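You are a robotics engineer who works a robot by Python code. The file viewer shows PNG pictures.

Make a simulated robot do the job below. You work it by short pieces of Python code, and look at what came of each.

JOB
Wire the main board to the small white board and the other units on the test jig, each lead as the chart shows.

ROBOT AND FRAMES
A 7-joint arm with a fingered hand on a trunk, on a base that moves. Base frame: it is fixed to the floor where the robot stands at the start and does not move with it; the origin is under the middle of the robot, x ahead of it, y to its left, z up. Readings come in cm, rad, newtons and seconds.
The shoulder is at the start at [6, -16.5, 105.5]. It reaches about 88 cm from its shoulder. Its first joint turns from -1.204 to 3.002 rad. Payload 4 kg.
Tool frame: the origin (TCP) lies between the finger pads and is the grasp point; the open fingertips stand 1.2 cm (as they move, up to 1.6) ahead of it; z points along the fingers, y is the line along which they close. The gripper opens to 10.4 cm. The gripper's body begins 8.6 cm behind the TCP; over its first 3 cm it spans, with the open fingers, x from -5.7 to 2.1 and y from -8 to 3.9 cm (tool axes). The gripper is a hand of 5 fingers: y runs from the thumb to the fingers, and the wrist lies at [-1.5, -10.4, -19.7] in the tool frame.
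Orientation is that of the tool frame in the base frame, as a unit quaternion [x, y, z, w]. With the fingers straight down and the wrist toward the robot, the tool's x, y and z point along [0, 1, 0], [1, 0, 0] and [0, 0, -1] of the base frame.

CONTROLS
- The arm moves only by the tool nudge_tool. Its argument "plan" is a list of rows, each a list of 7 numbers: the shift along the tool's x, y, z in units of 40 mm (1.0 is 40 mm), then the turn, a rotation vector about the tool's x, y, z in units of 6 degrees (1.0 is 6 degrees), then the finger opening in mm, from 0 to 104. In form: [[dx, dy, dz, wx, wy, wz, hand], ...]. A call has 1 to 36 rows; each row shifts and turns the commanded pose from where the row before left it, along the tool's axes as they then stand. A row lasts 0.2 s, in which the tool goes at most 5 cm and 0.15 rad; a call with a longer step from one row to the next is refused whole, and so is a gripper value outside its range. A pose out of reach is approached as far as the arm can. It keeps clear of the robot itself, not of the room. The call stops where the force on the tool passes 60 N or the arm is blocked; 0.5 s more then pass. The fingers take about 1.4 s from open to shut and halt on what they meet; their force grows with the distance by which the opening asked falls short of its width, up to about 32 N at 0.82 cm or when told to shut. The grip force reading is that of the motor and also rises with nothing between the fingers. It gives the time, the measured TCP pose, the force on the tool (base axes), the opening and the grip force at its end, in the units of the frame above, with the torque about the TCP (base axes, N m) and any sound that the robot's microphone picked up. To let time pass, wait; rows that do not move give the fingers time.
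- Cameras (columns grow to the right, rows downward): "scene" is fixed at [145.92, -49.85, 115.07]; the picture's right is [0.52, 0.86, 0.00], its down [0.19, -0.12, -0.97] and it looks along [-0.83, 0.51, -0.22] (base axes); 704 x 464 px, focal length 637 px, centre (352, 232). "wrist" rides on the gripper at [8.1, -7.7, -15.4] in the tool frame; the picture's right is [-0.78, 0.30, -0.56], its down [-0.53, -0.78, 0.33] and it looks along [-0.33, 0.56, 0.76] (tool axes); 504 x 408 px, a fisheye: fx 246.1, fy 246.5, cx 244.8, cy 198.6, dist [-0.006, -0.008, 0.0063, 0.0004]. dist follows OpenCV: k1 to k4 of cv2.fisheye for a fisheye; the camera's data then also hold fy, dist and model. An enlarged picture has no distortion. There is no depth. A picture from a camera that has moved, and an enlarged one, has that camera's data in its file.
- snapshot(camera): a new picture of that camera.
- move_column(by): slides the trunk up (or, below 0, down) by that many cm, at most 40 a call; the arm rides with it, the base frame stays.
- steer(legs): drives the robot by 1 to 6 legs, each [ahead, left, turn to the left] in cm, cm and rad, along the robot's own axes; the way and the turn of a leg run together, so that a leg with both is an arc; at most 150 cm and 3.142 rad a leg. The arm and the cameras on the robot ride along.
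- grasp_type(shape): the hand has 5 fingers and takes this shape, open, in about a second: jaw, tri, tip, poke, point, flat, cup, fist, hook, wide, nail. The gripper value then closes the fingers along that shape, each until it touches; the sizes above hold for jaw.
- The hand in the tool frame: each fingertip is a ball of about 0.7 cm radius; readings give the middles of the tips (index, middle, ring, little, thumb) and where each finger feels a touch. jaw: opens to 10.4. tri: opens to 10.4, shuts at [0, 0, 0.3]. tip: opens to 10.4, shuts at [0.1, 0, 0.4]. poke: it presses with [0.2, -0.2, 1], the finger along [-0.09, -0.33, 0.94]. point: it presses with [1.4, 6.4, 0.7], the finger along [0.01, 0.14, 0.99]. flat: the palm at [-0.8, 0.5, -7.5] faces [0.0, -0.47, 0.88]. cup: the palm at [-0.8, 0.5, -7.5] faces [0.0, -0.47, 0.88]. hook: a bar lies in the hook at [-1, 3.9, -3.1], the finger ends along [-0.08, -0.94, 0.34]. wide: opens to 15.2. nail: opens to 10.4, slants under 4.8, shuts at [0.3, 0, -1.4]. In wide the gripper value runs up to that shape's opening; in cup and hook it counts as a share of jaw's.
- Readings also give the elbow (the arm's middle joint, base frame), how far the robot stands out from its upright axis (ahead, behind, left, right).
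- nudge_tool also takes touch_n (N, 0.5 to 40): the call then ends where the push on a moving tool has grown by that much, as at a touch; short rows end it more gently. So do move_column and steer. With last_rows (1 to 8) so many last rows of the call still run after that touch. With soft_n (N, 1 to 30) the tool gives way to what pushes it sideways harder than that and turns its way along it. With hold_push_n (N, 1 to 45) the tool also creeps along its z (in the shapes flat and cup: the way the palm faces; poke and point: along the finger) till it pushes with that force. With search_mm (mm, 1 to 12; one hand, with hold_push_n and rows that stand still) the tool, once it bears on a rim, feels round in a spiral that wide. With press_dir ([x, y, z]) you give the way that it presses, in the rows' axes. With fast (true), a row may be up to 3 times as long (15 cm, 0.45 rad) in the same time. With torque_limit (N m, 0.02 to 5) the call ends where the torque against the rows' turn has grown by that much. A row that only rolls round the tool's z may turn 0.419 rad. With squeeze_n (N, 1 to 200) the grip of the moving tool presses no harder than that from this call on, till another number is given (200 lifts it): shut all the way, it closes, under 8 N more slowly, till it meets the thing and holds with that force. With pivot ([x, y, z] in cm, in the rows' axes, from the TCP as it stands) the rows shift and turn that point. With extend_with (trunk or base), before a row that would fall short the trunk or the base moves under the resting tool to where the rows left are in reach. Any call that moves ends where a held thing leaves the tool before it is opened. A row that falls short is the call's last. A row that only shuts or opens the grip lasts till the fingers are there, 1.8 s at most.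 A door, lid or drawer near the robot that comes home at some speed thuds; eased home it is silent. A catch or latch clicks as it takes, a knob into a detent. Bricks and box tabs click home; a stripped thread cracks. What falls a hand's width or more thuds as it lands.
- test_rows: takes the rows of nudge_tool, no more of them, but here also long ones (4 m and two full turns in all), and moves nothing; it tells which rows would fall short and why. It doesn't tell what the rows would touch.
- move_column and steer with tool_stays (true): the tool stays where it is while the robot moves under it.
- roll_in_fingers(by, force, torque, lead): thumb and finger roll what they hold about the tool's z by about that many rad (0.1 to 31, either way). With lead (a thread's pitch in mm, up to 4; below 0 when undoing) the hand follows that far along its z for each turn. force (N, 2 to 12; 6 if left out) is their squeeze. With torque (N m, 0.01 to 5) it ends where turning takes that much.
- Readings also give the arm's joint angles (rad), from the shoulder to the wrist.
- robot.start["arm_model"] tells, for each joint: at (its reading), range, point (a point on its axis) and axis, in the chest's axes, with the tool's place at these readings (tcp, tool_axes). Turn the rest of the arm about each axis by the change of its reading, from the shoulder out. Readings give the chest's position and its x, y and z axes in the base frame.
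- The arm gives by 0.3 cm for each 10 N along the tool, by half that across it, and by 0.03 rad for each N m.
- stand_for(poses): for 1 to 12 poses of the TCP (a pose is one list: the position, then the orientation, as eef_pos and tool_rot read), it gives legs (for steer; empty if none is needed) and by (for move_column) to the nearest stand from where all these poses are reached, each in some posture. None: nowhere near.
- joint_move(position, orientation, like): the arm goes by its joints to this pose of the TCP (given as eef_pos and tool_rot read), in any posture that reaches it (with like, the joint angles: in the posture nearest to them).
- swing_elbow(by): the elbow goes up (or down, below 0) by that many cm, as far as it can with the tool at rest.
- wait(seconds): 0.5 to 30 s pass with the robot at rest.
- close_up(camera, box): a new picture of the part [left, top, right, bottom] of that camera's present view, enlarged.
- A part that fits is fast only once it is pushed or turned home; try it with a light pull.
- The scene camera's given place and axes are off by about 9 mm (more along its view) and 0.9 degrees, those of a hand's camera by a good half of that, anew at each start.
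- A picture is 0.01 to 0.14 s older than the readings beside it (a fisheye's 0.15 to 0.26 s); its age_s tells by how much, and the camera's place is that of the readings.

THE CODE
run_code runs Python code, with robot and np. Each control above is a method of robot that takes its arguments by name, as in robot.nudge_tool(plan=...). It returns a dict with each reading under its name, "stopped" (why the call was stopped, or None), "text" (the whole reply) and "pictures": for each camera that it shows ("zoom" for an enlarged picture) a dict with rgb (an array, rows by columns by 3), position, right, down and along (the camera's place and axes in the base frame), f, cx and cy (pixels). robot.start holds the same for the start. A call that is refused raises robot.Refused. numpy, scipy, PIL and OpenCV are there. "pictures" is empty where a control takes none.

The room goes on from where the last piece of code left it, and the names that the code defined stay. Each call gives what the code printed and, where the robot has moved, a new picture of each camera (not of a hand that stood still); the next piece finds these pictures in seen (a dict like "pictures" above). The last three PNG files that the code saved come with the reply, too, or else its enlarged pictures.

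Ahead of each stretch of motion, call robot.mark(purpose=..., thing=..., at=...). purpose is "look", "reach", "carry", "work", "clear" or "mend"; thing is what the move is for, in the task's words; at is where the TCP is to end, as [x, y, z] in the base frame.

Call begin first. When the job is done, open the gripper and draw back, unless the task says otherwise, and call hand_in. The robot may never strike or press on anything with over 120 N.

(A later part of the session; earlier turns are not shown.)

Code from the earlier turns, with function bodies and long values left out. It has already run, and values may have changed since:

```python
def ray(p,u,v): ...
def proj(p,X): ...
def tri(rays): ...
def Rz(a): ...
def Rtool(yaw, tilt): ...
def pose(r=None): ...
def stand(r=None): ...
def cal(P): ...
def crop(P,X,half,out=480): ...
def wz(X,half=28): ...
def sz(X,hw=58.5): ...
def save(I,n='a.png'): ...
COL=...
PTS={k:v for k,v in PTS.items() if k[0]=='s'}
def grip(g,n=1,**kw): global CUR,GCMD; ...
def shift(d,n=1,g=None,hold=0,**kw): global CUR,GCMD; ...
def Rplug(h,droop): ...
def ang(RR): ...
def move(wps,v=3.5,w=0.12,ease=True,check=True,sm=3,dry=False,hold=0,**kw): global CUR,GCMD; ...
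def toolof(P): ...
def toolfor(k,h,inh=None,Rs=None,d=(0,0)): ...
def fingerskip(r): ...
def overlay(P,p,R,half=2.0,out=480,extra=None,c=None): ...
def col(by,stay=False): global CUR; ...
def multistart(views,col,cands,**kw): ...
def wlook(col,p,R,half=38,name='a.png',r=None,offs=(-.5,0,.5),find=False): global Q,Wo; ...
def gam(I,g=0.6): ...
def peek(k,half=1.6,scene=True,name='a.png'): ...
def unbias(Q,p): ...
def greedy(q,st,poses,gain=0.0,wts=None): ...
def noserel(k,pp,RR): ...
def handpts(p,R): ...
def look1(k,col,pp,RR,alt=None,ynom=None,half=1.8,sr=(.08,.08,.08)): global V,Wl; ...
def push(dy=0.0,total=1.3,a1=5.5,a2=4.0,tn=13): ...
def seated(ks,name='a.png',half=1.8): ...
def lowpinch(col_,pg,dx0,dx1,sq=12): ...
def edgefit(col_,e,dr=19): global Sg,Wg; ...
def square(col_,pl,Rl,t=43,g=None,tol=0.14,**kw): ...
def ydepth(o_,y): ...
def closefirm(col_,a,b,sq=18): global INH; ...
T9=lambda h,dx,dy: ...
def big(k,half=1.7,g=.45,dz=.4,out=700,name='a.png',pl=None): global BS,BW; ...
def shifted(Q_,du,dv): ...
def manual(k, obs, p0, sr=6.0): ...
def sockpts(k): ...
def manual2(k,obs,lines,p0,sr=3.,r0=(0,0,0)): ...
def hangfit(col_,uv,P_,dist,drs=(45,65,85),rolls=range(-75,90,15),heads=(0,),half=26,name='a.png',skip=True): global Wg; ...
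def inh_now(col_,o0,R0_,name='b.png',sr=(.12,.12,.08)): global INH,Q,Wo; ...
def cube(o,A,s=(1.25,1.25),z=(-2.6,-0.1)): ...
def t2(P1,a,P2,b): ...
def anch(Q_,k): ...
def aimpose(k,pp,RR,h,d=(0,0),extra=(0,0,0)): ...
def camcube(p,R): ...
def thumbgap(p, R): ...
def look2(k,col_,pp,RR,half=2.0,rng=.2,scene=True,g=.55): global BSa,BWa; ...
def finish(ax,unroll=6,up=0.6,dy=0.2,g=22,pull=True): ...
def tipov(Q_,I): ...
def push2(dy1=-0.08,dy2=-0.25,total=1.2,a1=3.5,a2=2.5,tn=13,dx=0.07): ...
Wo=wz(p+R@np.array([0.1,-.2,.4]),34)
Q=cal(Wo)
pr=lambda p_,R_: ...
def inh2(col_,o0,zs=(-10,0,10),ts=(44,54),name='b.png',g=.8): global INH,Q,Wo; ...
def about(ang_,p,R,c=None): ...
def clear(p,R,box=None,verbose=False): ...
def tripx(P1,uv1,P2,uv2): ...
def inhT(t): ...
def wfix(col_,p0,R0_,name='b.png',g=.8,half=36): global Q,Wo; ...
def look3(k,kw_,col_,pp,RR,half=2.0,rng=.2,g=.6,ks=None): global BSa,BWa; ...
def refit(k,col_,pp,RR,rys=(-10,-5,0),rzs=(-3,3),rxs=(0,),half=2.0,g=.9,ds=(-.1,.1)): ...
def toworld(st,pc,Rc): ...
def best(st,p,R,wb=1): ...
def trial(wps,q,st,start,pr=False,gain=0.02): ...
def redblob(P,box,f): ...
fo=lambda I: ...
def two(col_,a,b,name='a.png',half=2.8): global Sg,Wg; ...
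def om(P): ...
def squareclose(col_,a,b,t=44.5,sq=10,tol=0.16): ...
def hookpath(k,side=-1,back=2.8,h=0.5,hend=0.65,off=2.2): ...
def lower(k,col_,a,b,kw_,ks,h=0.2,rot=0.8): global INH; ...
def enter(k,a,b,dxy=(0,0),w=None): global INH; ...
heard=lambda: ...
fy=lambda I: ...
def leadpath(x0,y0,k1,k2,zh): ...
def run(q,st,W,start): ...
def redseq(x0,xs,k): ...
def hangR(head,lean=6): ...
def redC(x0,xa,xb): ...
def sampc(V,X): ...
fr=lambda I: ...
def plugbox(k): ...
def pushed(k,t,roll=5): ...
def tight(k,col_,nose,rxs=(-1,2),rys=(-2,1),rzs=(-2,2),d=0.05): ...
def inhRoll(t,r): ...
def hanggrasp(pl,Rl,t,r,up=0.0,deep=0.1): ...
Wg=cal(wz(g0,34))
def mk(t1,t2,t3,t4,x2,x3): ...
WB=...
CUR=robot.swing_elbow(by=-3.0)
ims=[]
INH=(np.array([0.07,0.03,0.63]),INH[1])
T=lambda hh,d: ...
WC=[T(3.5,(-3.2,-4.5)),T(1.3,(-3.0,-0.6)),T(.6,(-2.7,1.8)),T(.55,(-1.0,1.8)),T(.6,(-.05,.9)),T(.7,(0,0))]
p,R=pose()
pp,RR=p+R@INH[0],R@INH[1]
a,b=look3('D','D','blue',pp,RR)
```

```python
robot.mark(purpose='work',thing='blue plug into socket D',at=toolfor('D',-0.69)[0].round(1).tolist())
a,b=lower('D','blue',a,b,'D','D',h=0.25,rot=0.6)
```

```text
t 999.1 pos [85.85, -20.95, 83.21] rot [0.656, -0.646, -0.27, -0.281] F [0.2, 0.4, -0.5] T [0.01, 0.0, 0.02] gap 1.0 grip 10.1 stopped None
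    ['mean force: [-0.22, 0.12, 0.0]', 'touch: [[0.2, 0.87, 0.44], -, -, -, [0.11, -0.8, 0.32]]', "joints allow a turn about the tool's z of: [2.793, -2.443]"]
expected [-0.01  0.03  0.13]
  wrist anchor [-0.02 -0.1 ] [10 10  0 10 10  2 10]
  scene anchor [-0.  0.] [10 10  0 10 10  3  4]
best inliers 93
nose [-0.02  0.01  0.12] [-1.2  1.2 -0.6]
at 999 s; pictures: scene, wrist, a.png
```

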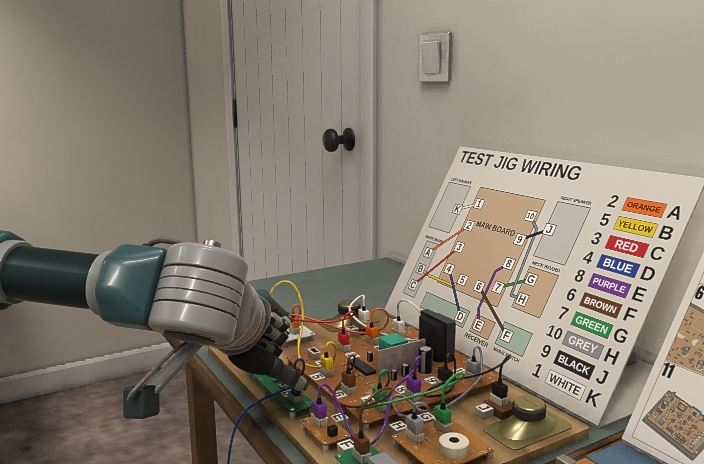

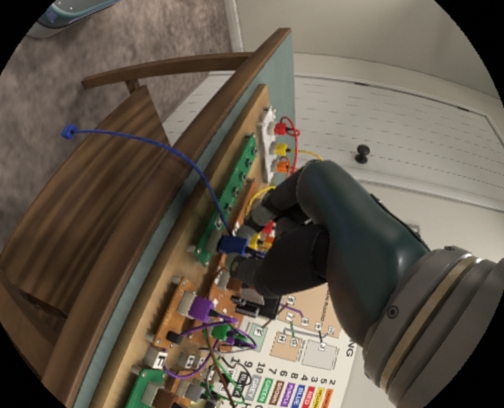

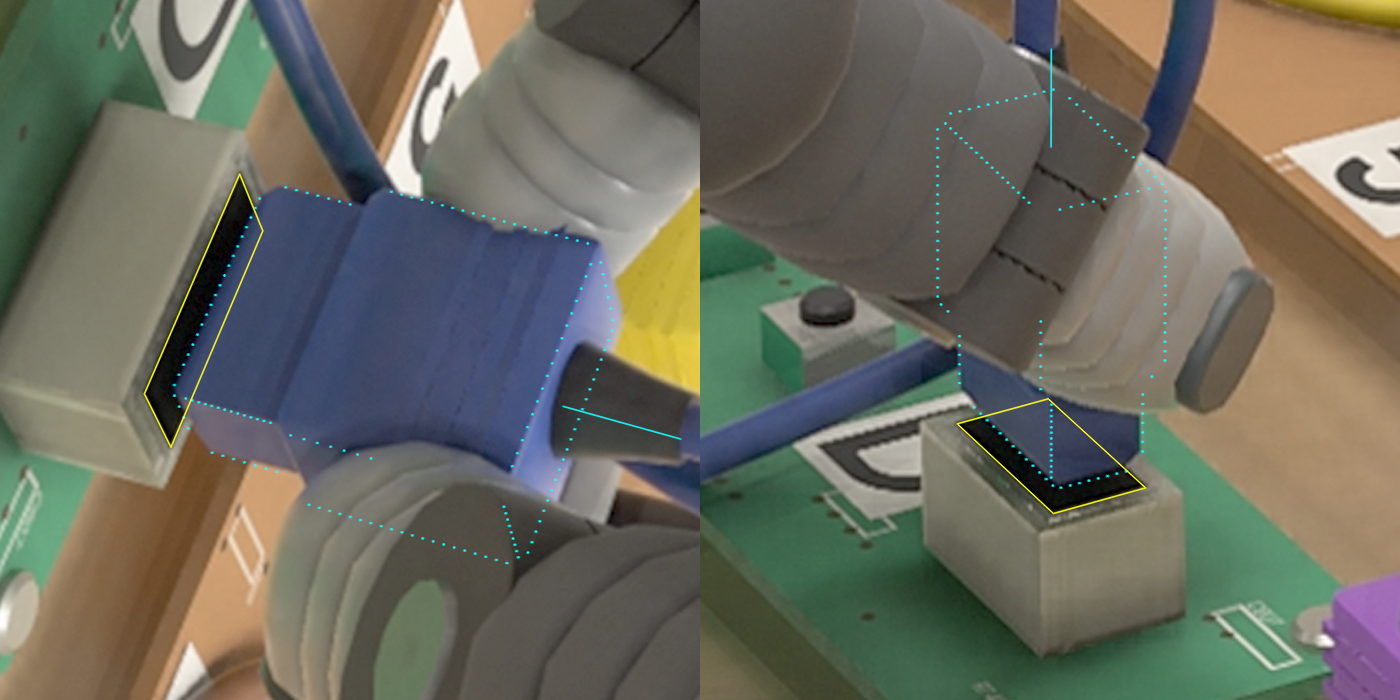

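```python
pp,RR=enter('D',a,b,(0.01,-0.01))
```

```text
t 1001.1 pos [85.87, -21.09, 82.93] rot [0.656, -0.646, -0.27, -0.281] F [0.4, -0.3, 2.1] T [-0.01, 0.0, -0.03] gap 0.99 grip 9.8 stopped stopped in row 7: the force on the tool changed by as much as was asked; the commanded pose now lies on the row's line, as far along as the tool got
    ['touch: [[0.15, 0.68, 0.31], -, -, -, [0.04, -0.89, 0.35]]', "joints allow a turn about the tool's z of: [2.793, -2.443]", "stopped in row 7: the force on the tool changed by as much as was asked; the commanded pose now lies on the row's line, as far along as the tool got"]
t 1001.6 pos [85.86, -21.09, 82.93] rot [0.656, -0.646, -0.27, -0.281] F [0.7, -0.5, 1.4] T [-0.01, -0.01, -0.01] gap 0.99 grip 10.4 stopped None
    ['mean force: [0.68, -0.27, 1.58]', 'touch: [[0.23, 0.64, 0.41], -, -, -, [0.06, -0.96, 0.28]]']
[-0.01 -0.13 -0.16] [0.21, 1.22, 0.41] [0.16, -1.39, 0.34] [ 92.32 -40.34  86.72]
at 1002 s; pictures: scene, wrist, a.png
```

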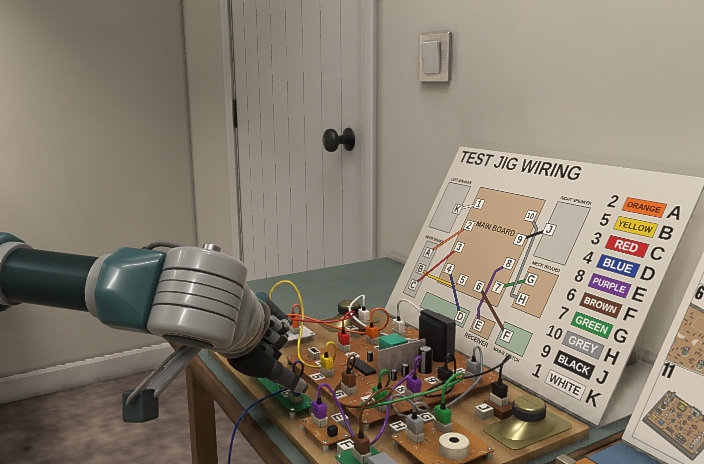

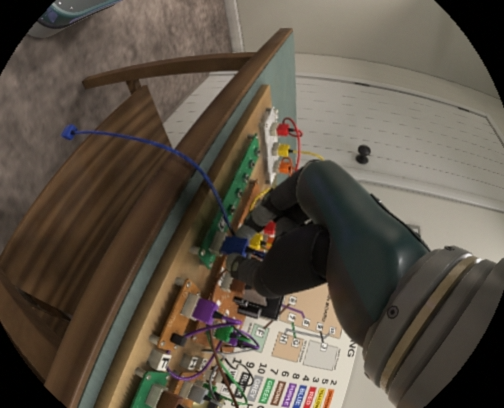

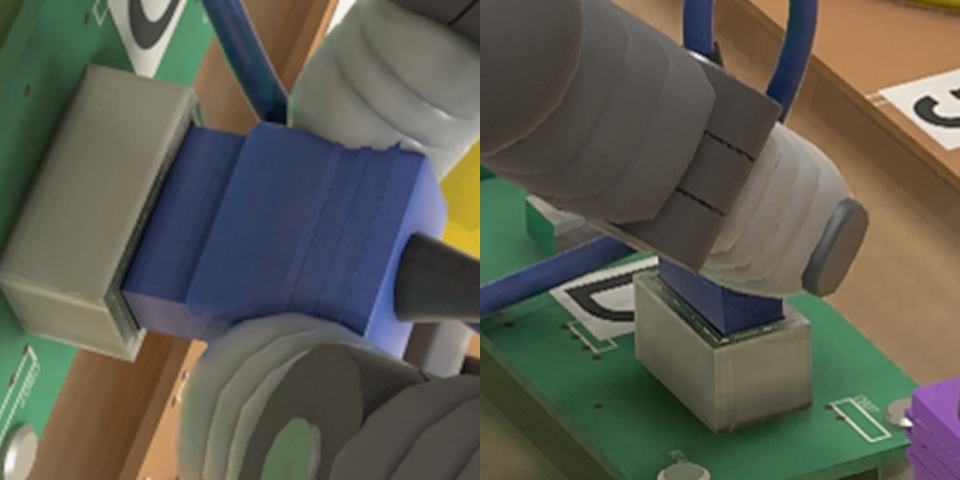

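```python
grip(0,squeeze_n=12)
ax=push2(dy1=-0.04,dy2=-0.17,total=1.15,a1=4,a2=2,dx=0.09)
print(heard());peek('D',half=1.8)
```

```text
t 1002.2 pos [85.9, -21.08, 82.92] rot [0.656, -0.646, -0.27, -0.281] F [1.5, 0.1, 0.5] T [0.04, -0.03, -0.03] gap 0.98 grip 12.1 stopped None
    ['mean force: [1.21, -0.4, 1.38]', 'touch: [[0.11, 0.66, 0.36], -, -, -, [0.06, -0.87, 0.34]]', "joints allow a turn about the tool's z of: [2.793, -2.443]"]
t 1004.7 pos [86.09, -21.16, 82.04] rot [-0.626, 0.672, 0.297, 0.262] F [-1.2, 1.4, 8.0] T [0.03, 0.06, -0.03] gap 0.98 grip 12.5 stopped None
    ['mean force: [-1.14, 0.96, 8.19]', 'touch: [[-0.05, 0.87, 0.4], -, -, -, [-0.2, -0.66, 0.28]]', "joints allow a turn about the tool's z of: [2.967, -2.618]", 'heard: snap']
tips [0.11 1.28 0.35] [-0.16 -1.27  0.32]
['heard: snap']
at 1005 s; pictures: scene, wrist, a.png
```

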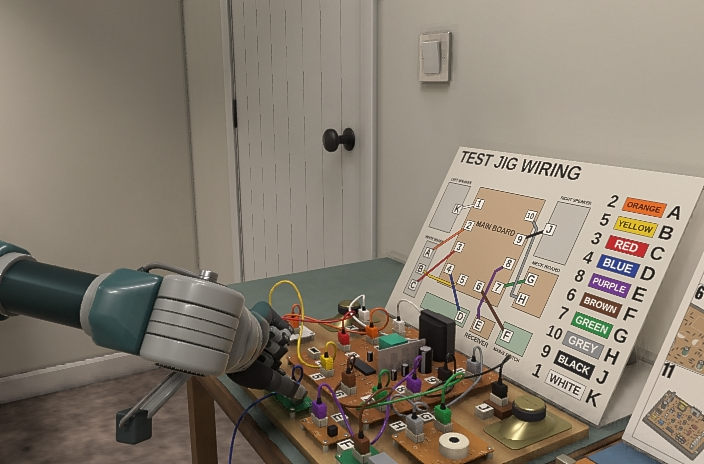

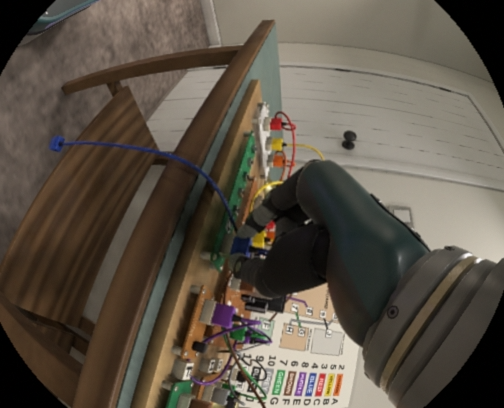

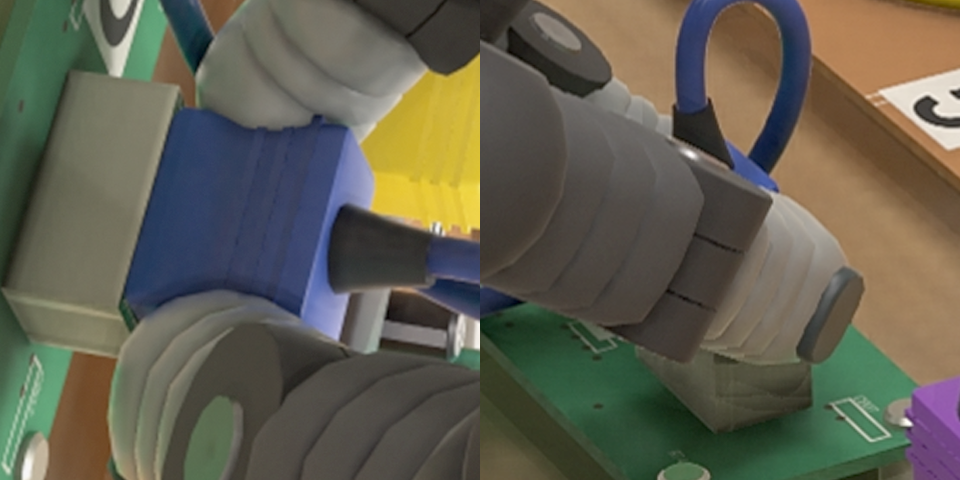

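```python
finish(ax,unroll=5,up=0.6,dy=0.2,g=20)
peek('D',half=1.8)
```

```text
t 1006.3 pos [85.91, -21.14, 82.32] rot [-0.651, 0.651, 0.275, 0.277] F [-0.3, -0.8, -1.6] T [-0.03, 0.01, 0.02] gap 1.01 grip 12.5 stopped None
    ['mean force: [0.15, -0.95, -1.33]', 'touch: [[0.11, 0.81, 0.45], -, -, -, [0.0, -0.78, 0.36]]', "joints allow a turn about the tool's z of: [2.793, -2.443]"]
pull [0.15, -0.95, -1.33]
t 1007.4 pos [85.94, -21.09, 82.36] rot [0.652, -0.651, -0.273, -0.277] F [0.0, -0.4, 0.1] T [-0.01, 0.03, 0.0] gap 2.18 grip 0.1 stopped None
    ['mean force: [0.13, -0.73, -0.77]', "joints allow a turn about the tool's z of: [2.793, -2.443]"]
at 1008 s; pictures: scene, wrist, a.png
```

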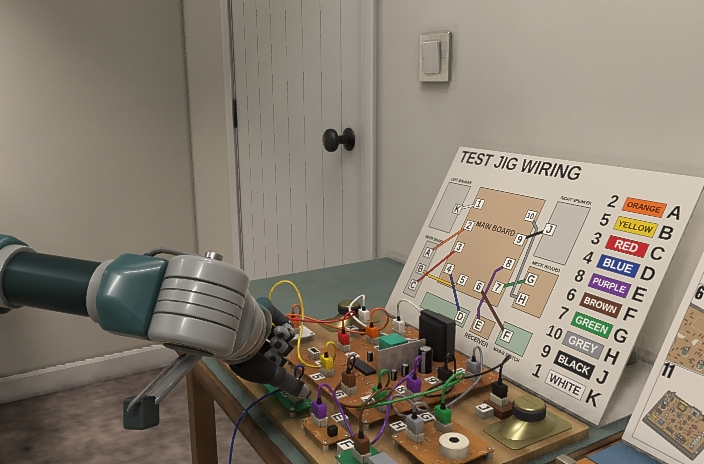

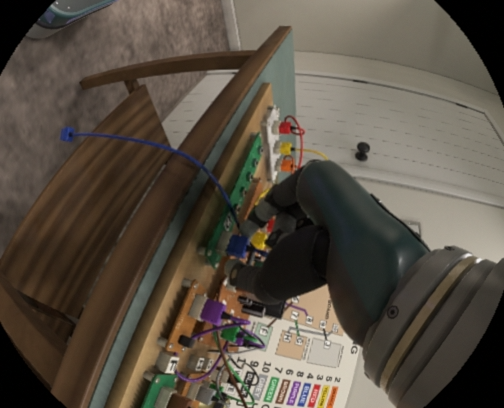

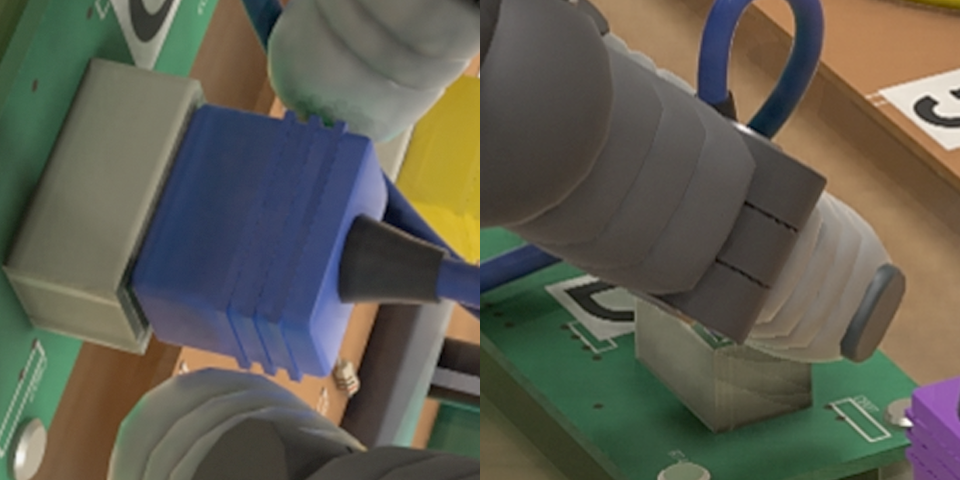

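```python
W_=seen['wrist']
o,d=ray(cal(W_),68,134);print(o,d,[ (o+d*s).round(1) for s in (28,31,34,37)])
a,b=hangfit('blue',(68,134),W_,33,drs=(82,90),rolls=range(-90,90,15),half=14)
S=seen['scene'];print(proj(cal(S),a))
```

```text
[ 93.73 -38.4   87.51] [-0.39  0.32 -0.87] [array([ 82.9, -29.5,  63.3]), array([ 81.8, -28.5,  60.7]), array([ 80.6, -27.6,  58.1]), array([ 79.5, -26.6,  55.5])]
best inliers 100
best inliers 100
[ 81.59 -28.27  59.95] droop 86.6 head 36.2 roll -3.2 nose dir [-0.03 -0.05 -1.  ]
[[227.44 554.12]]
at 1008 s; pictures: a.png
```

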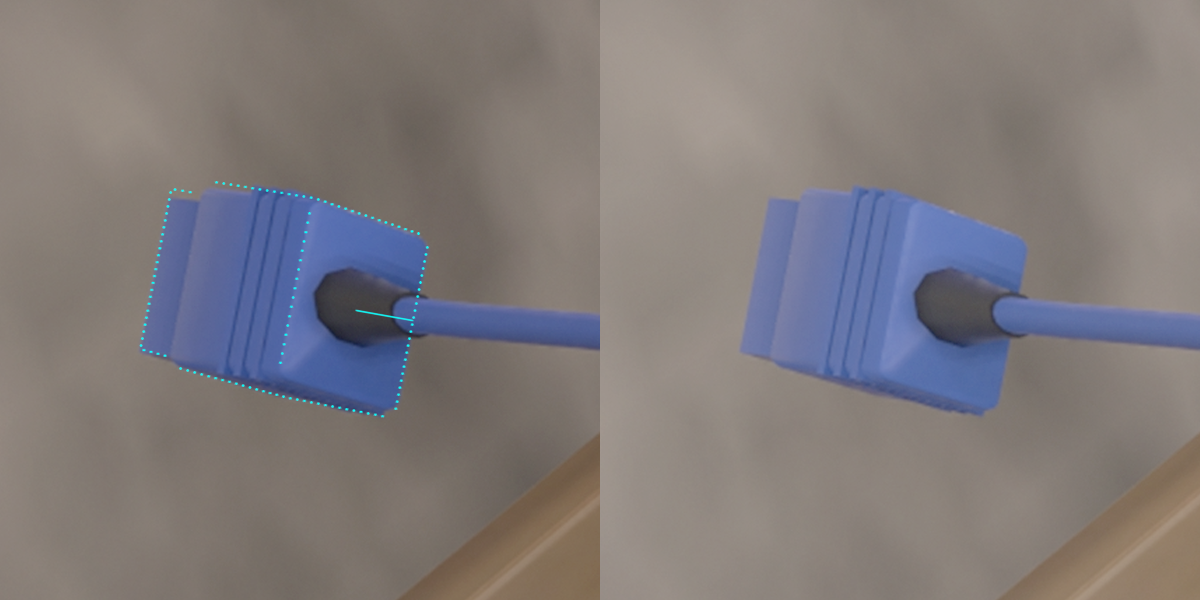

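```python
pl,Rl=a.copy(),b.copy()
gp,gR,oT,RiT=hanggrasp(pl,Rl,48.5,5,up=0.15);print(gp,gR.round(2),clear(gp,gR))
p,R=pose();q=np.array(CUR['joint angles']);st=stand();print(q,st)
r1=p-R[:,2]*2.2+[0,0,1.6]
W1=[(r1,R,20),([86,-33,86],Rtool(192,50),24)]
q1,s=run(q,st,W1,(p,R));print(q1.round(2),s)
pre=gp-gR[:,2]*3
t4,R4=toolfor('4',1.2,inh=(oT,RiT));t4b,_=toolfor('4',-0.7,inh=(oT,RiT));print(t4)
def chain(dx,dz,stay=True):
    st2=(st[0]+dx,st[1],st[2],st[3]+dz);pa=np.array(W1[-1][0],float)
    # base moves under the tool
    qq=q1
    for f in np.linspace(0,1,12)[1:]:
        qq=greedy(qq,(st[0]+dx*f,st[1],st[2],st[3]),[(pa,W1[-1][1],0)],0.02)[-1]
    pa=pa+[0,0,dz]
    W2=[(pre+[1.5,-2.5,7],gR,25),(pre,gR,25),(gp,gR,25)]
    qa,s1=run(qq,st2,W2,(pa,W1[-1][1]))
    W3=[(gp+[0,-2,6],gR,0),([79,-31,78],Rtool(195,48),0),([77,-28,88],R4,0),([76.6,-18,89],R4,0),(t4,R4,0),(t4b,R4,0)]
    qb,s2=run(qa,st2,W3,(gp,gR))
    return qa.round(2),s1,qb.round(2),s2
for dx in(0,6,11,16):
    for dz in(-7,-12,-17,-22):print(dx,dz,*chain(dx,dz))
```

```text
[ 81.67 -28.48  60.44] [[ 0.42 -0.81 -0.42]
 [-0.53 -0.59  0.6 ]
 [-0.73 -0.03 -0.68]] [(np.float64(2.99), 'wrist'), (np.float64(3.42), 'neck'), (np.float64(7.75), 'litback')]
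[-0.09  0.68  0.62  1.11 -1.57  1.51  0.46] (35.16, -62.0, np.float64(90.08594360481196), 127.61)
[-0.43  0.71  0.8   1.23 -1.34  1.72  0.25] ok  m0.29(j6) st0.09 q6min1.51 q2max0.71
[ 76.56 -13.72  84.1 ]
0 -7 [ 0.43  0.74 -0.13  0.06 -1.57  1.74 -0.61] FAR m0.02(j4) st1.24 q6min1.65 q2max0.87 [-0.25  0.98  0.17  1.53 -1.26  0.94  0.76] FAR m0.17(j4) st0.49 q6min0.94 q2max1.01
0 -12 [ 0.21  0.81 -0.02  0.43 -1.47  1.74 -0.39] ok  m0.22(j6) st0.15 q6min1.65 q2max0.91 [-0.32  1.08  0.26  1.63 -1.21  0.93  0.86] ok  m0.27(j6) st0.22 q6min0.93 q2max1.09
0 -17 [-0.02  0.88  0.1   0.8  -1.34  1.73 -0.17] ok  m0.20(j6) st0.11 q6min1.66 q2max0.95 [-0.42  1.18  0.38  1.7  -1.15  0.93  0.94] ok  m0.28(j6) st0.17 q6min0.93 q2max1.18
0 -22 [-0.17  0.95  0.2   1.01 -1.24  1.73 -0.03] ok  m0.18(j6) st0.12 q6min1.66 q2max0.99 [-0.52  1.25  0.54  1.75 -1.11  0.96  1.02] ok  m0.28(j6) st0.17 q6min0.96 q2max1.25
6 -7 [ 0.12  0.69  0.02  0.54 -1.49  1.62 -0.35] ok  m0.33(j6) st0.15 q6min1.57 q2max0.78 [-0.26  0.91  0.15  1.71 -1.44  0.88  0.94] ok  m0.35(j1) st0.22 q6min0.88 q2max0.94
6 -12 [-0.07  0.76  0.11  0.89 -1.4   1.62 -0.14] ok  m0.31(j6) st0.11 q6min1.57 q2max0.81 [-0.31  1.02  0.22  1.8  -1.4   0.87  1.05] ok  m0.33(j1) st0.17 q6min0.87 q2max1.04
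6 -17 [-0.21  0.81  0.19  1.12 -1.33  1.62  0.  ] ok  m0.29(j6) st0.10 q6min1.57 q2max0.85 [-0.38  1.14  0.31  1.88 -1.33  0.85  1.14] ok  m0.33(j1) st0.16 q6min0.85 q2max1.15
6 -22 [-0.31  0.87  0.28  1.29 -1.26  1.63  0.12] ok  m0.27(j6) st0.11 q6min1.57 q2max0.89 [-0.49  1.25  0.47  1.93 -1.25  0.85  1.22] ok  m0.31(j4) st0.16 q6min0.85 q2max1.25
11 -7 [-0.05  0.64  0.07  0.86 -1.48  1.54 -0.18] ok  m0.40(j6) st0.13 q6min1.50 q2max0.70 [-0.24  0.83  0.11  1.82 -1.63  0.87  1.1 ] ok  m0.33(j4) st0.18 q6min0.87 q2max0.87
11 -12 [-0.18  0.7   0.14  1.12 -1.42  1.54 -0.02] ok  m0.39(j6) st0.10 q6min1.50 q2max0.74 [-0.26  0.95  0.15  1.92 -1.59  0.86  1.23] ok  m0.25(j4) st0.17 q6min0.86 q2max0.97
11 -17 [-0.29  0.75  0.21  1.31 -1.37  1.55  0.11] ok  m0.36(j6) st0.10 q6min1.50 q2max0.78 [-0.3   1.11  0.21  2.   -1.51  0.81  1.33] ok  m0.19(j4) st0.17 q6min0.81 q2max1.11
11 -22 [-0.37  0.8   0.3   1.47 -1.31  1.56  0.23] ok  m0.34(j6) st0.11 q6min1.50 q2max0.81 [-0.42  1.29  0.34  2.05 -1.38  0.74  1.41] ok  m0.16(j4) st0.17 q6min0.74 q2max1.29
16 -7 [-0.14  0.58  0.08  1.06 -1.51  1.46 -0.07] ok  m0.47(j6) st0.12 q6min1.43 q2max0.63 [-0.2   0.72  0.07  1.92 -1.83  0.9   1.24] ok  m0.22(j4) st0.18 q6min0.90 q2max0.76
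16 -12 [-0.25  0.63  0.14  1.29 -1.47  1.47  0.08] ok  m0.45(j6) st0.10 q6min1.43 q2max0.67 [-0.19  0.84  0.09  2.02 -1.8   0.91  1.38] ok  m0.13(j4) st0.19 q6min0.91 q2max0.88
16 -17 [-0.33  0.68  0.2   1.47 -1.42  1.48  0.21] ok  m0.43(j6) st0.09 q6min1.43 q2max0.71 [-0.18  1.02  0.09  2.1  -1.73  0.85  1.53] ok  m0.07(j4) st0.19 q6min0.85 q2max1.04
16 -22 [-0.4   0.74  0.28  1.62 -1.37  1.49  0.33] ok  m0.40(j6) st0.10 q6min1.44 q2max0.75 [-0.22  1.34  0.08  2.15 -1.57  0.65  1.65] ok  m0.03(j4) st0.19 q6min0.65 q2max1.34
at 1008 s; pictures: none, as the robot has not moved
```

```python
W1=[(r1,R,20),([85.7,-29,86.5],Rtool(188,48),23),([85,-33.5,84.5],Rtool(203,49),25)]
q1,s=run(q,st,W1,(p,R));print(q1.round(2),s);print(chain(0,-17))
robot.mark(purpose='clear',thing='blue plug in socket D',at=[85,-33.5,84.5])
r=move(W1,v=2.0,touch_n=4)
if r and not r['stopped']:
    seated(['D'],'b.png')
    robot.mark(purpose='reach',thing='blue lead, hanging plug',at=gp.round(1).tolist())
    col(-17)
    Wn=robot.snapshot(camera='wrist')['pictures']['wrist']
    a,b=hangfit('blue',proj(cal(wz(pl,30)),pl)[0] if False else (0,0),Wn,1) if False else wlook('blue',pl,Rl,half=24,offs=(-1,-.5,0,.5,1))[:2]
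```

```text
[-0.38  0.8   0.66  1.11 -1.33  1.8   0.1 ] ok  m0.20(j6) st0.10 q6min1.51 q2max0.80
(array([-0.03,  0.89,  0.08,  0.8 , -1.31,  1.72, -0.17]), 'ok  m0.22(j6) st0.12 q6min1.72 q2max0.96', array([-0.45,  1.2 ,  0.38,  1.7 , -1.12,  0.9 ,  0.93]), 'ok  m0.29(j6) st0.18 q6min0.90 q2max1.20')
t 1014.1 pos [85.06, -33.58, 84.25] rot [0.757, -0.504, -0.347, -0.229] F [-0.6, 0.0, 0.2] T [0.01, -0.03, 0.0] gap 2.53 grip 0.1 stopped None
    ["joints allow a turn about the tool's z of: [3.142, -5.236]"]
t 1016.7 pos [84.98, -33.42, 67.33] rot [0.758, -0.503, -0.347, -0.229] F [0.7, 0.6, 0.1] T [-0.02, 0.02, -0.04] gap 2.53 grip 0.0 stopped None
   q [-0.387, 0.805, 0.649, 1.108, -1.321, 1.794, 0.094] elbow [76.39, -63.27, 89.16] chest [35.06, -62.11, 110.69]
best inliers 41
[ 82.03 -28.56  60.31] droop 88.7 head 30.9 roll -0.2 in tool [1.56 0.73 8.9 ] axes x [-0.09 -0.99  0.11] z [ 0.77 -0.    0.64]
at 1017 s; pictures: scene, wrist, b.png, a.png
```

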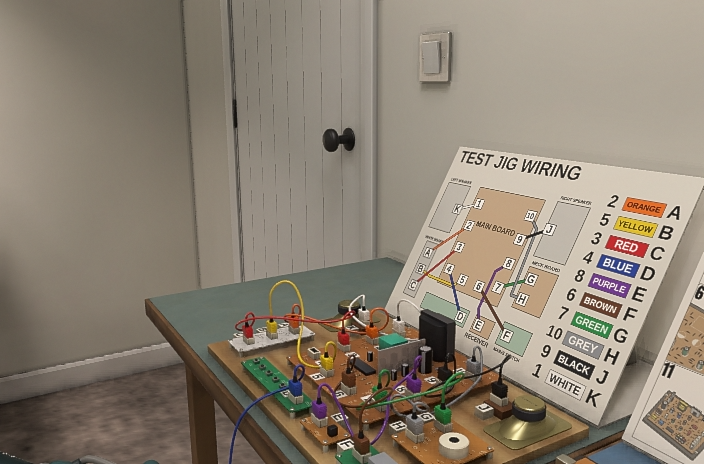

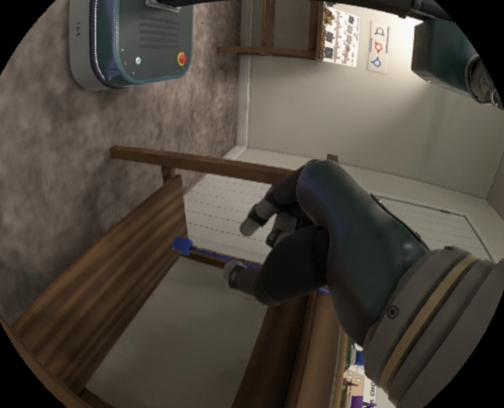

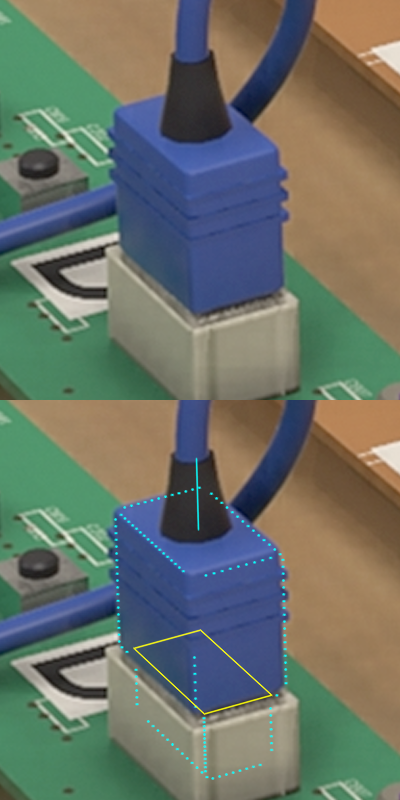

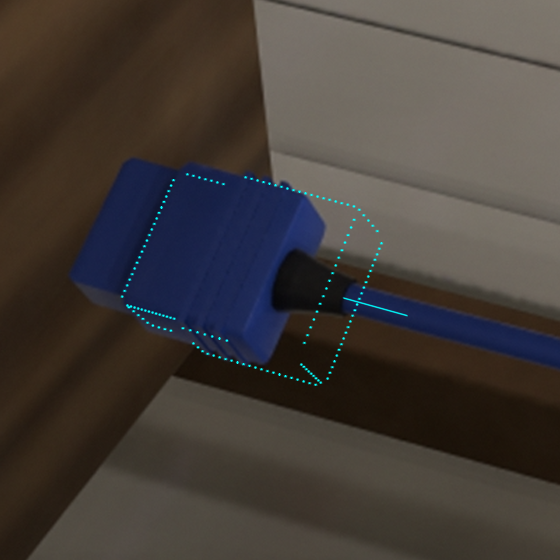

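```python
ray0=(np.array(cal(W_)['position'],float),(pl-cal(W_)['position'])/np.linalg.norm(pl-cal(W_)['position']))
COL['blue']=(30,38,90)
a,b=hangfit('blue',(182,245),seen['wrist'],20.5,drs=(84,90),rolls=range(-15,16,15),heads=(30,40),half=22)
c=np.array(Wg['position']);print(np.linalg.norm(a-c))
print(tri([ray0,(c,(a-c)/np.linalg.norm(a-c))]))
```

```text
best inliers 49
best inliers 46
[ 85.57 -32.12  61.92] droop 59.8 head 35.8 roll -3.2 nose dir [-0.33  0.38 -0.86]
22.038727526135382
(array([ 81.34, -27.81,  59.03]), [np.float64(0.1963807217637034), np.float64(0.1963807217636747)])
at 1017 s; pictures: a.png
```

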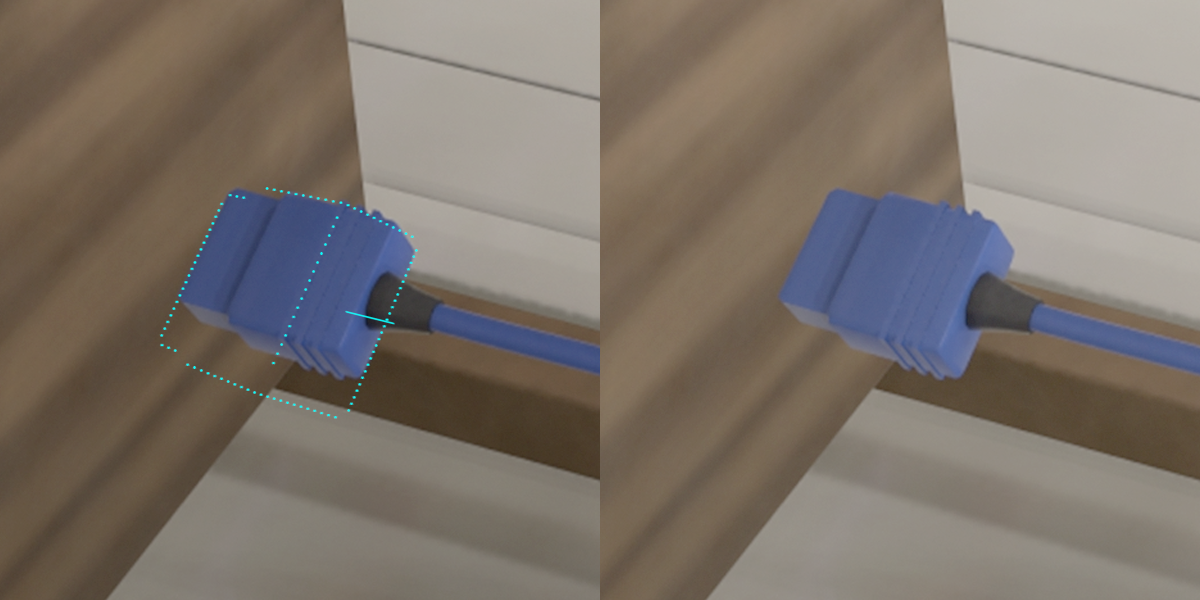

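```python
a,b=hangfit('blue',(182,245),seen['wrist'],28.0,drs=(84,90),rolls=range(-10,11,10),heads=(26,36),half=22)
c=np.array(Wg['position']);print(np.linalg.norm(a-c))
print(tri([ray0,(c,(a-c)/np.linalg.norm(a-c))]))
```

```text
best inliers 80
best inliers 80
[ 81.68 -28.2   59.45] droop 86.4 head 27.3 roll 0.2 nose dir [ 0.03 -0.05 -1.  ]
28.082631156358175
(array([ 81.36, -27.97,  59.28]), [np.float64(0.08111963058427644), np.float64(0.08111963058425047)])
at 1017 s; pictures: a.png
```

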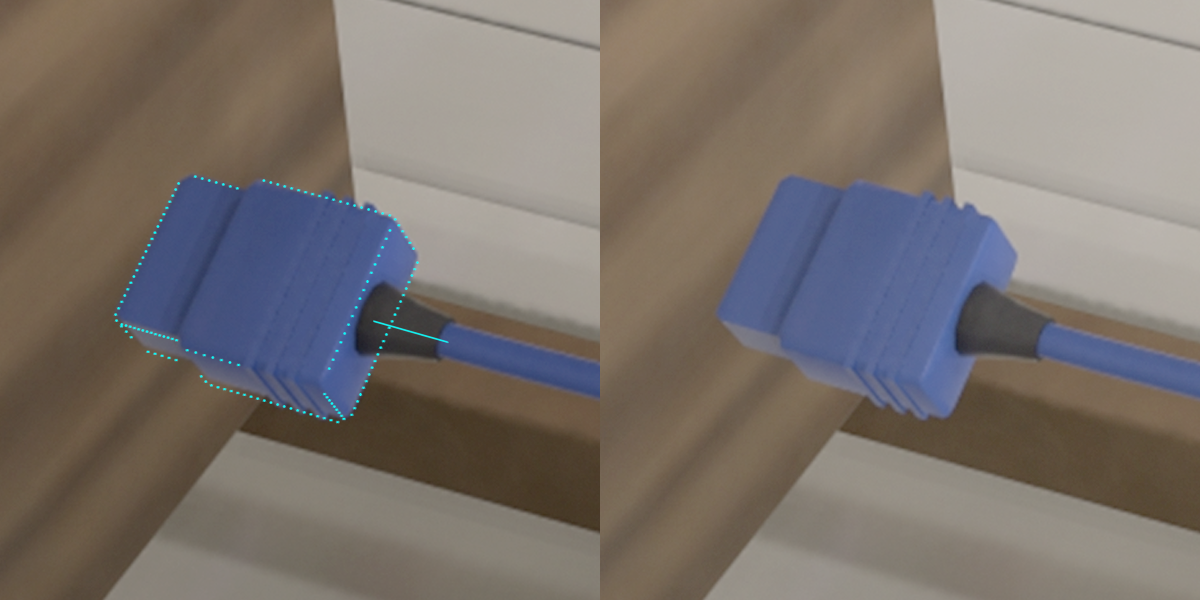

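```python
pl=np.array([81.5,-28.08,59.35]);Rl=Rplug(-90+31,87)
gp,gR,oT,RiT=hanggrasp(pl,Rl,48.5,5,up=0.15);pre=gp-gR[:,2]*3;print(gp,clear(gp,gR),oT)
r=move([(pre,gR,25)],v=1.5,hold=3,touch_n=4)
a,b,o_,Ri_=wlook('blue',pl,Rl,half=30,offs=(-.6,-.3,0,.3,.6))
```

```text
[ 81.53 -28.3   59.84] [(np.float64(4.07), 'neck'), (np.float64(4.26), 'wrist'), (np.float64(8.1), 'litmcp')] [ 0.21 -0.05  0.49]
t 1020.3 pos [82.32, -30.1, 61.97] rot [0.811, -0.435, -0.319, -0.224] F [0.7, -0.6, -0.1] T [0.0, -0.04, -0.04] gap 2.53 grip 0.1 stopped None
    ['mean force: [0.37, -0.49, -0.18]', "joints allow a turn about the tool's z of: [5.061, -5.236]"]
best inliers 77
[ 81.52 -27.91  59.43] droop 86.5 head 29.7 roll -0.6 in tool [ 0.11 -0.21  3.53] axes x [ 0.09 -0.99  0.04] z [0.75 0.1  0.65]
at 1020 s; pictures: scene, wrist, a.png
```

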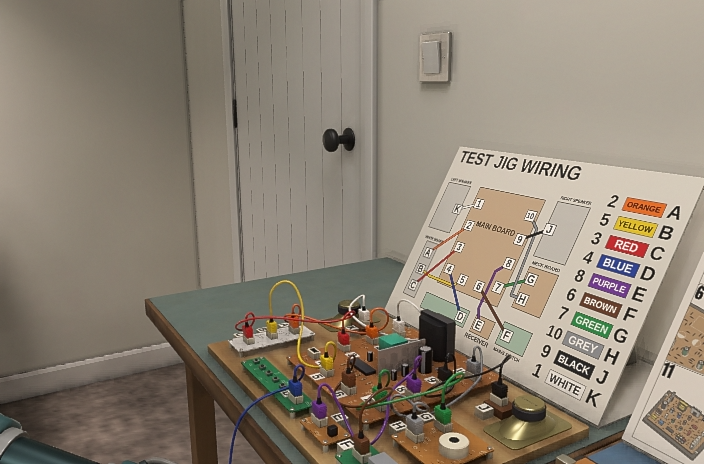

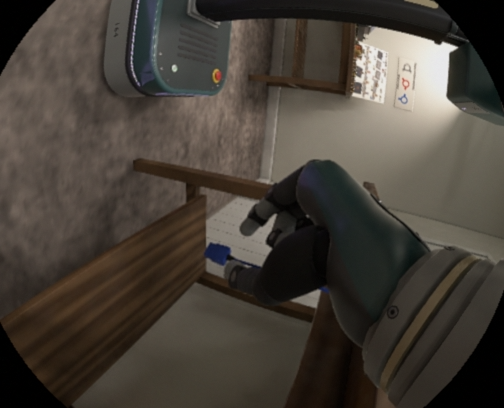

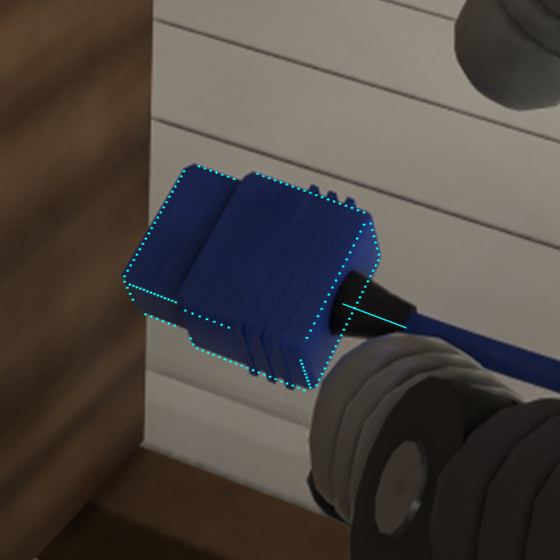

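```python
d=a-Q['position'];d/=np.linalg.norm(d);pl=a+d*0.22;Rl=b.copy();print(pl)
gp,gR,oT,RiT=hanggrasp(pl,Rl,48.5,5,up=0.15)
r=move([(gp,gR,25)],v=0.7,hold=4,touch_n=3,check=False)
a,b,o_,Ri_=wlook('blue',pl,Rl,half=34,offs=(-.4,-.2,0,.2,.4))
print('err in plug frame',Ri_.T@(o_-oT))
```

```text
[ 81.36 -27.78  59.35]
t 1022.8 pos [81.48, -28.03, 59.72] rot [0.808, -0.448, -0.314, -0.22] F [0.9, 0.1, 0.3] T [-0.01, 0.03, 0.0] gap 2.53 grip 0.0 stopped None
    ['mean force: [-0.12, 0.19, -0.23]', "joints allow a turn about the tool's z of: [6.283, -2.443]"]
best inliers 69
[ 80.61 -27.19  58.82] droop 87.0 head 36.4 roll -2.0 in tool [-0.25  0.43  1.51] axes x [ 0.   -0.99  0.16] z [0.68 0.12 0.73]
err in plug frame [-0.31 -1.07  0.48]
at 1023 s; pictures: scene, wrist, a.png
```

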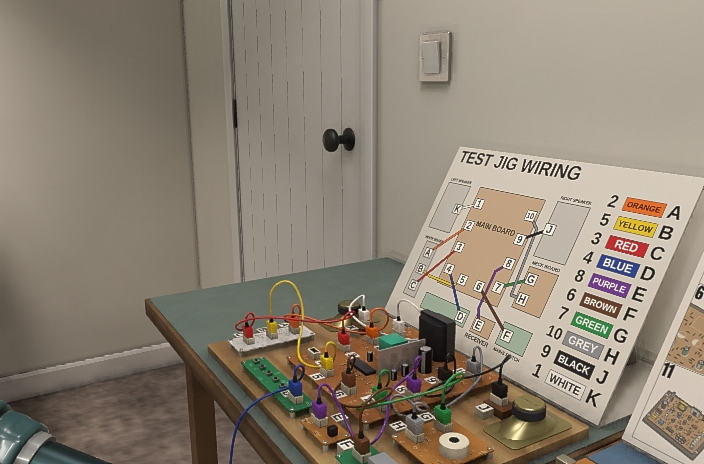

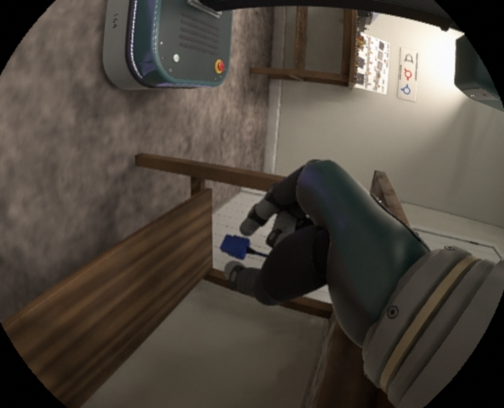

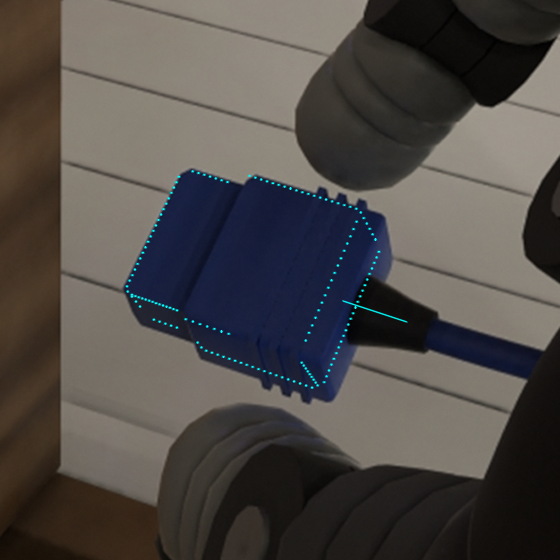

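```python
def many(col_,p0,R0_,half=34,offs=(-.6,-.2,.2),lat=(-.2,0,.2),yaws=(-4,0,4),name='a.png',g=.6):
    global Wo,Q
    Wo=wz(p0,half);Q=cal(Wo);d=p0-Q['position'];d/=np.linalg.norm(d)
    cands=[(p0+d*s_+np.array(Q['right'])*u+np.array(Q['down'])*v,R0_@Rz(np.radians(y))) for s_ in offs for u in lat for v in(-.1,.1) for y in yaws]
    a,b=multistart([Q],col_,cands,sp=(1,1,1),sr=(.05,.05,.04),rngs=(.2,.12,.07),skip=fingerskip(CUR))
    a0=a.copy();a=unbias(Q,a);tp,tR=toolof(Wo);print(a,ang(b),'in tool',tR.T@(a-tp),(tR.T@b).T.round(2).tolist())
    save(np.hstack([gam(overlay(Q,a0,b,2.4,600),g),gam(crop(Q,a0,2.4,600)['rgb'],g)]),name);return a,b,tR.T@(a-tp),tR.T@b
print(sampc(Q,a))
COL['blue']=(26,32,72)
a,b,o_,Ri_=many('blue',pl,Rl);print('err in plug frame',Ri_.T@(o_-oT))
```

```text
[25. 32. 63.]
best inliers 75
[ 81.36 -27.71  59.27] droop 83.3 head 32.2 roll 1.4 in tool [0.04 0.01 0.63] [[0.01, -1.0, 0.06], [0.62, -0.04, -0.78], [0.78, 0.05, 0.62]]
err in plug frame [-0.05 -0.21 -0.04]
at 1023 s; pictures: a.png
```

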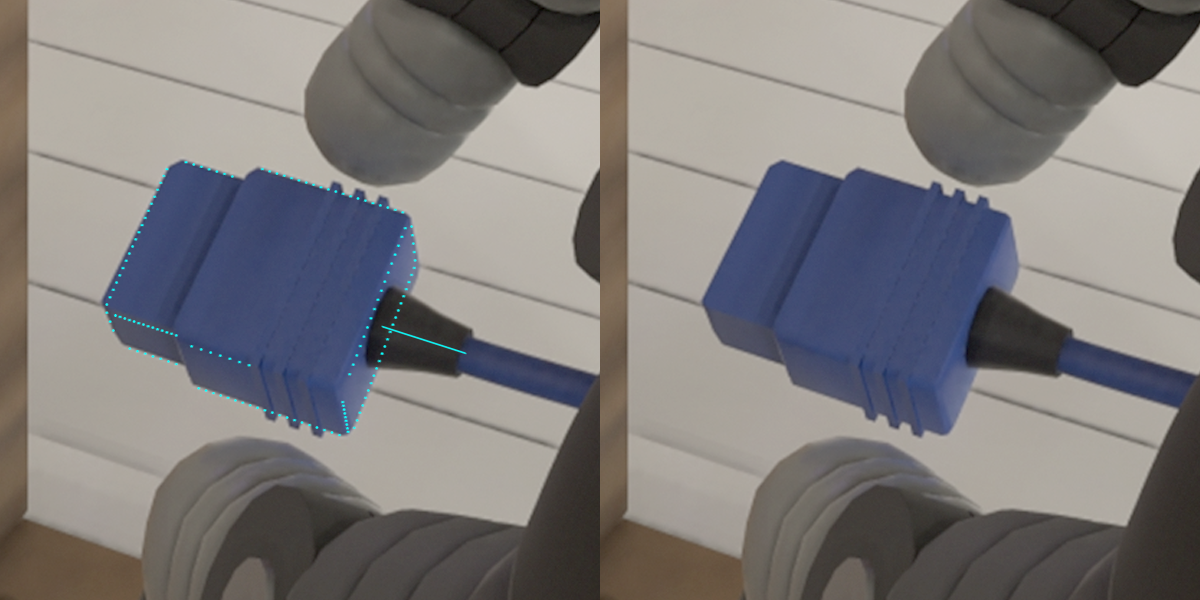

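```python
for i in range(3):
    a1,b1,o1,R1=many('blue',pl,Rl,offs=(-.7,-.35,0),lat=(-.15,-.05,.05),yaws=(-3,0,3));print('   err',R1.T@(o1-oT))
print(CUR['fingertips'])
```

```text
best inliers 77
[ 81.41 -27.74  59.29] droop 83.3 head 31.5 roll 1.4 in tool [ 0.06 -0.02  0.58] [[0.02, -1.0, 0.05], [0.62, -0.03, -0.78], [0.78, 0.05, 0.62]]
   err [-0.03 -0.16 -0.06]
best inliers 78
[ 81.4  -27.73  59.28] droop 83.5 head 31.7 roll 1.4 in tool [ 0.06 -0.01  0.6 ] [[0.02, -1.0, 0.06], [0.63, -0.03, -0.78], [0.78, 0.05, 0.62]]
   err [-0.03 -0.18 -0.05]
best inliers 77
[ 81.39 -27.73  59.28] droop 83.5 head 31.7 roll 1.4 in tool [ 0.06 -0.01  0.6 ] [[0.02, -1.0, 0.06], [0.63, -0.03, -0.78], [0.78, 0.05, 0.62]]
   err [-0.03 -0.18 -0.05]
[[0.01, 1.9, 0.36], [-0.92, -0.2, -4.77], [-2.44, -0.7, -5.57], [-3.63, -0.81, -6.27], [-0.03, -1.93, 0.32]]
at 1023 s; pictures: a.png
```

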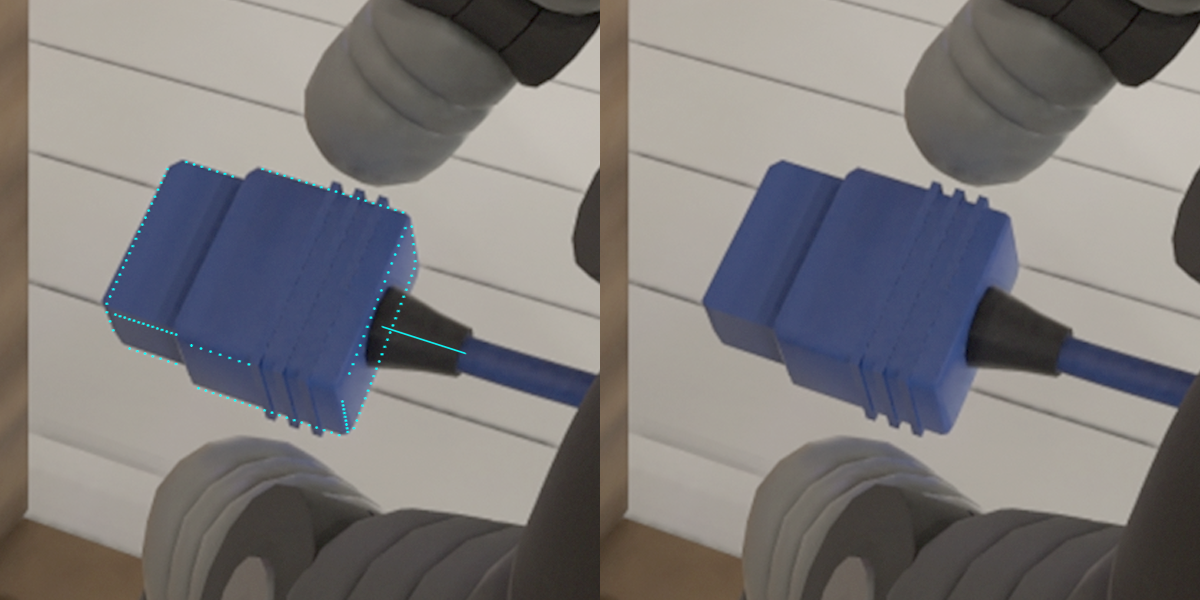

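```python
p,R=pose();dv=R@(-R1[:,1]*0.17-R1[:,2]*0.04);print(dv)
shift(dv,n=1,hold=3)
p2,R2=pose();print('moved',p2-p,'tip rel plug',(R@R1).T@(p2+R2@np.array([0.08,0,0.34])-(p+R@o1)))
```

```text
[-0.09  0.15  0.02]
t 1023.7 pos [81.53, -28.0, 59.67] rot [0.808, -0.448, -0.314, -0.22] F [0.2, 0.2, -0.9] T [0.03, 0.01, -0.01] gap 2.53 grip 0.0 stopped None
    ['mean force: [-0.4, 0.26, 0.0]', "joints allow a turn about the tool's z of: [6.283, -2.443]"]
moved [ 0.05  0.03 -0.05] tip rel plug [ 0.03  0.21 -0.09]
at 1024 s; pictures: scene, wrist
```

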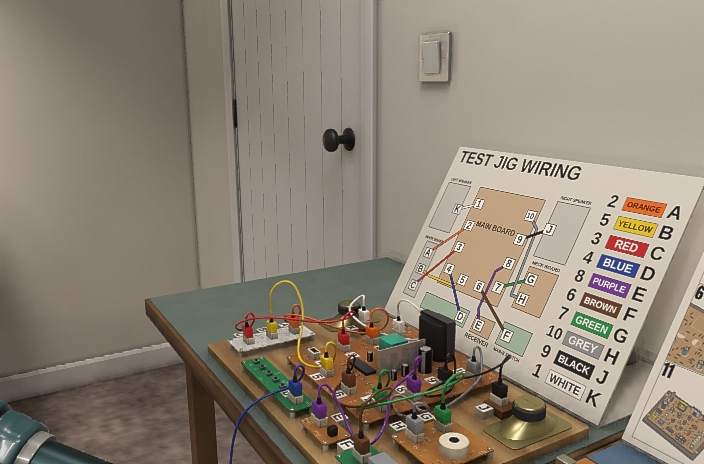

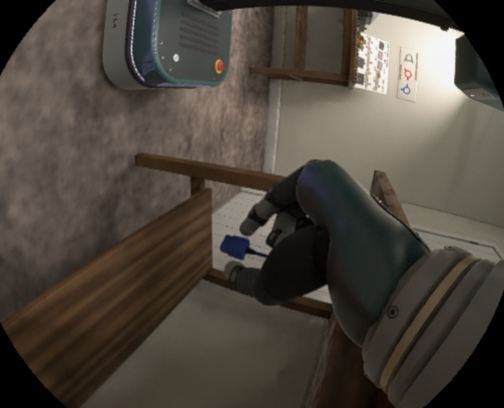

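```python
a1,b1,o1,R1=many('blue',a1,b1,offs=(-.6,-.3,0,.3),lat=(-.1,0,.1),yaws=(-3,0,3));print('   err',R1.T@(o1-oT),'tip rel plug',R1.T@(np.array([0.08,0,0.34])-o1))
```

```text
best inliers 81
[ 81.41 -27.74  59.17] droop 82.7 head 30.0 roll 2.1 in tool [ 0.08 -0.05  0.59] [[0.03, -1.0, 0.03], [0.62, -0.0, -0.79], [0.79, 0.04, 0.62]]
   err [ 0.01 -0.16 -0.04] tip rel plug [-0.06  0.2  -0.15]
at 1024 s; pictures: a.png
```

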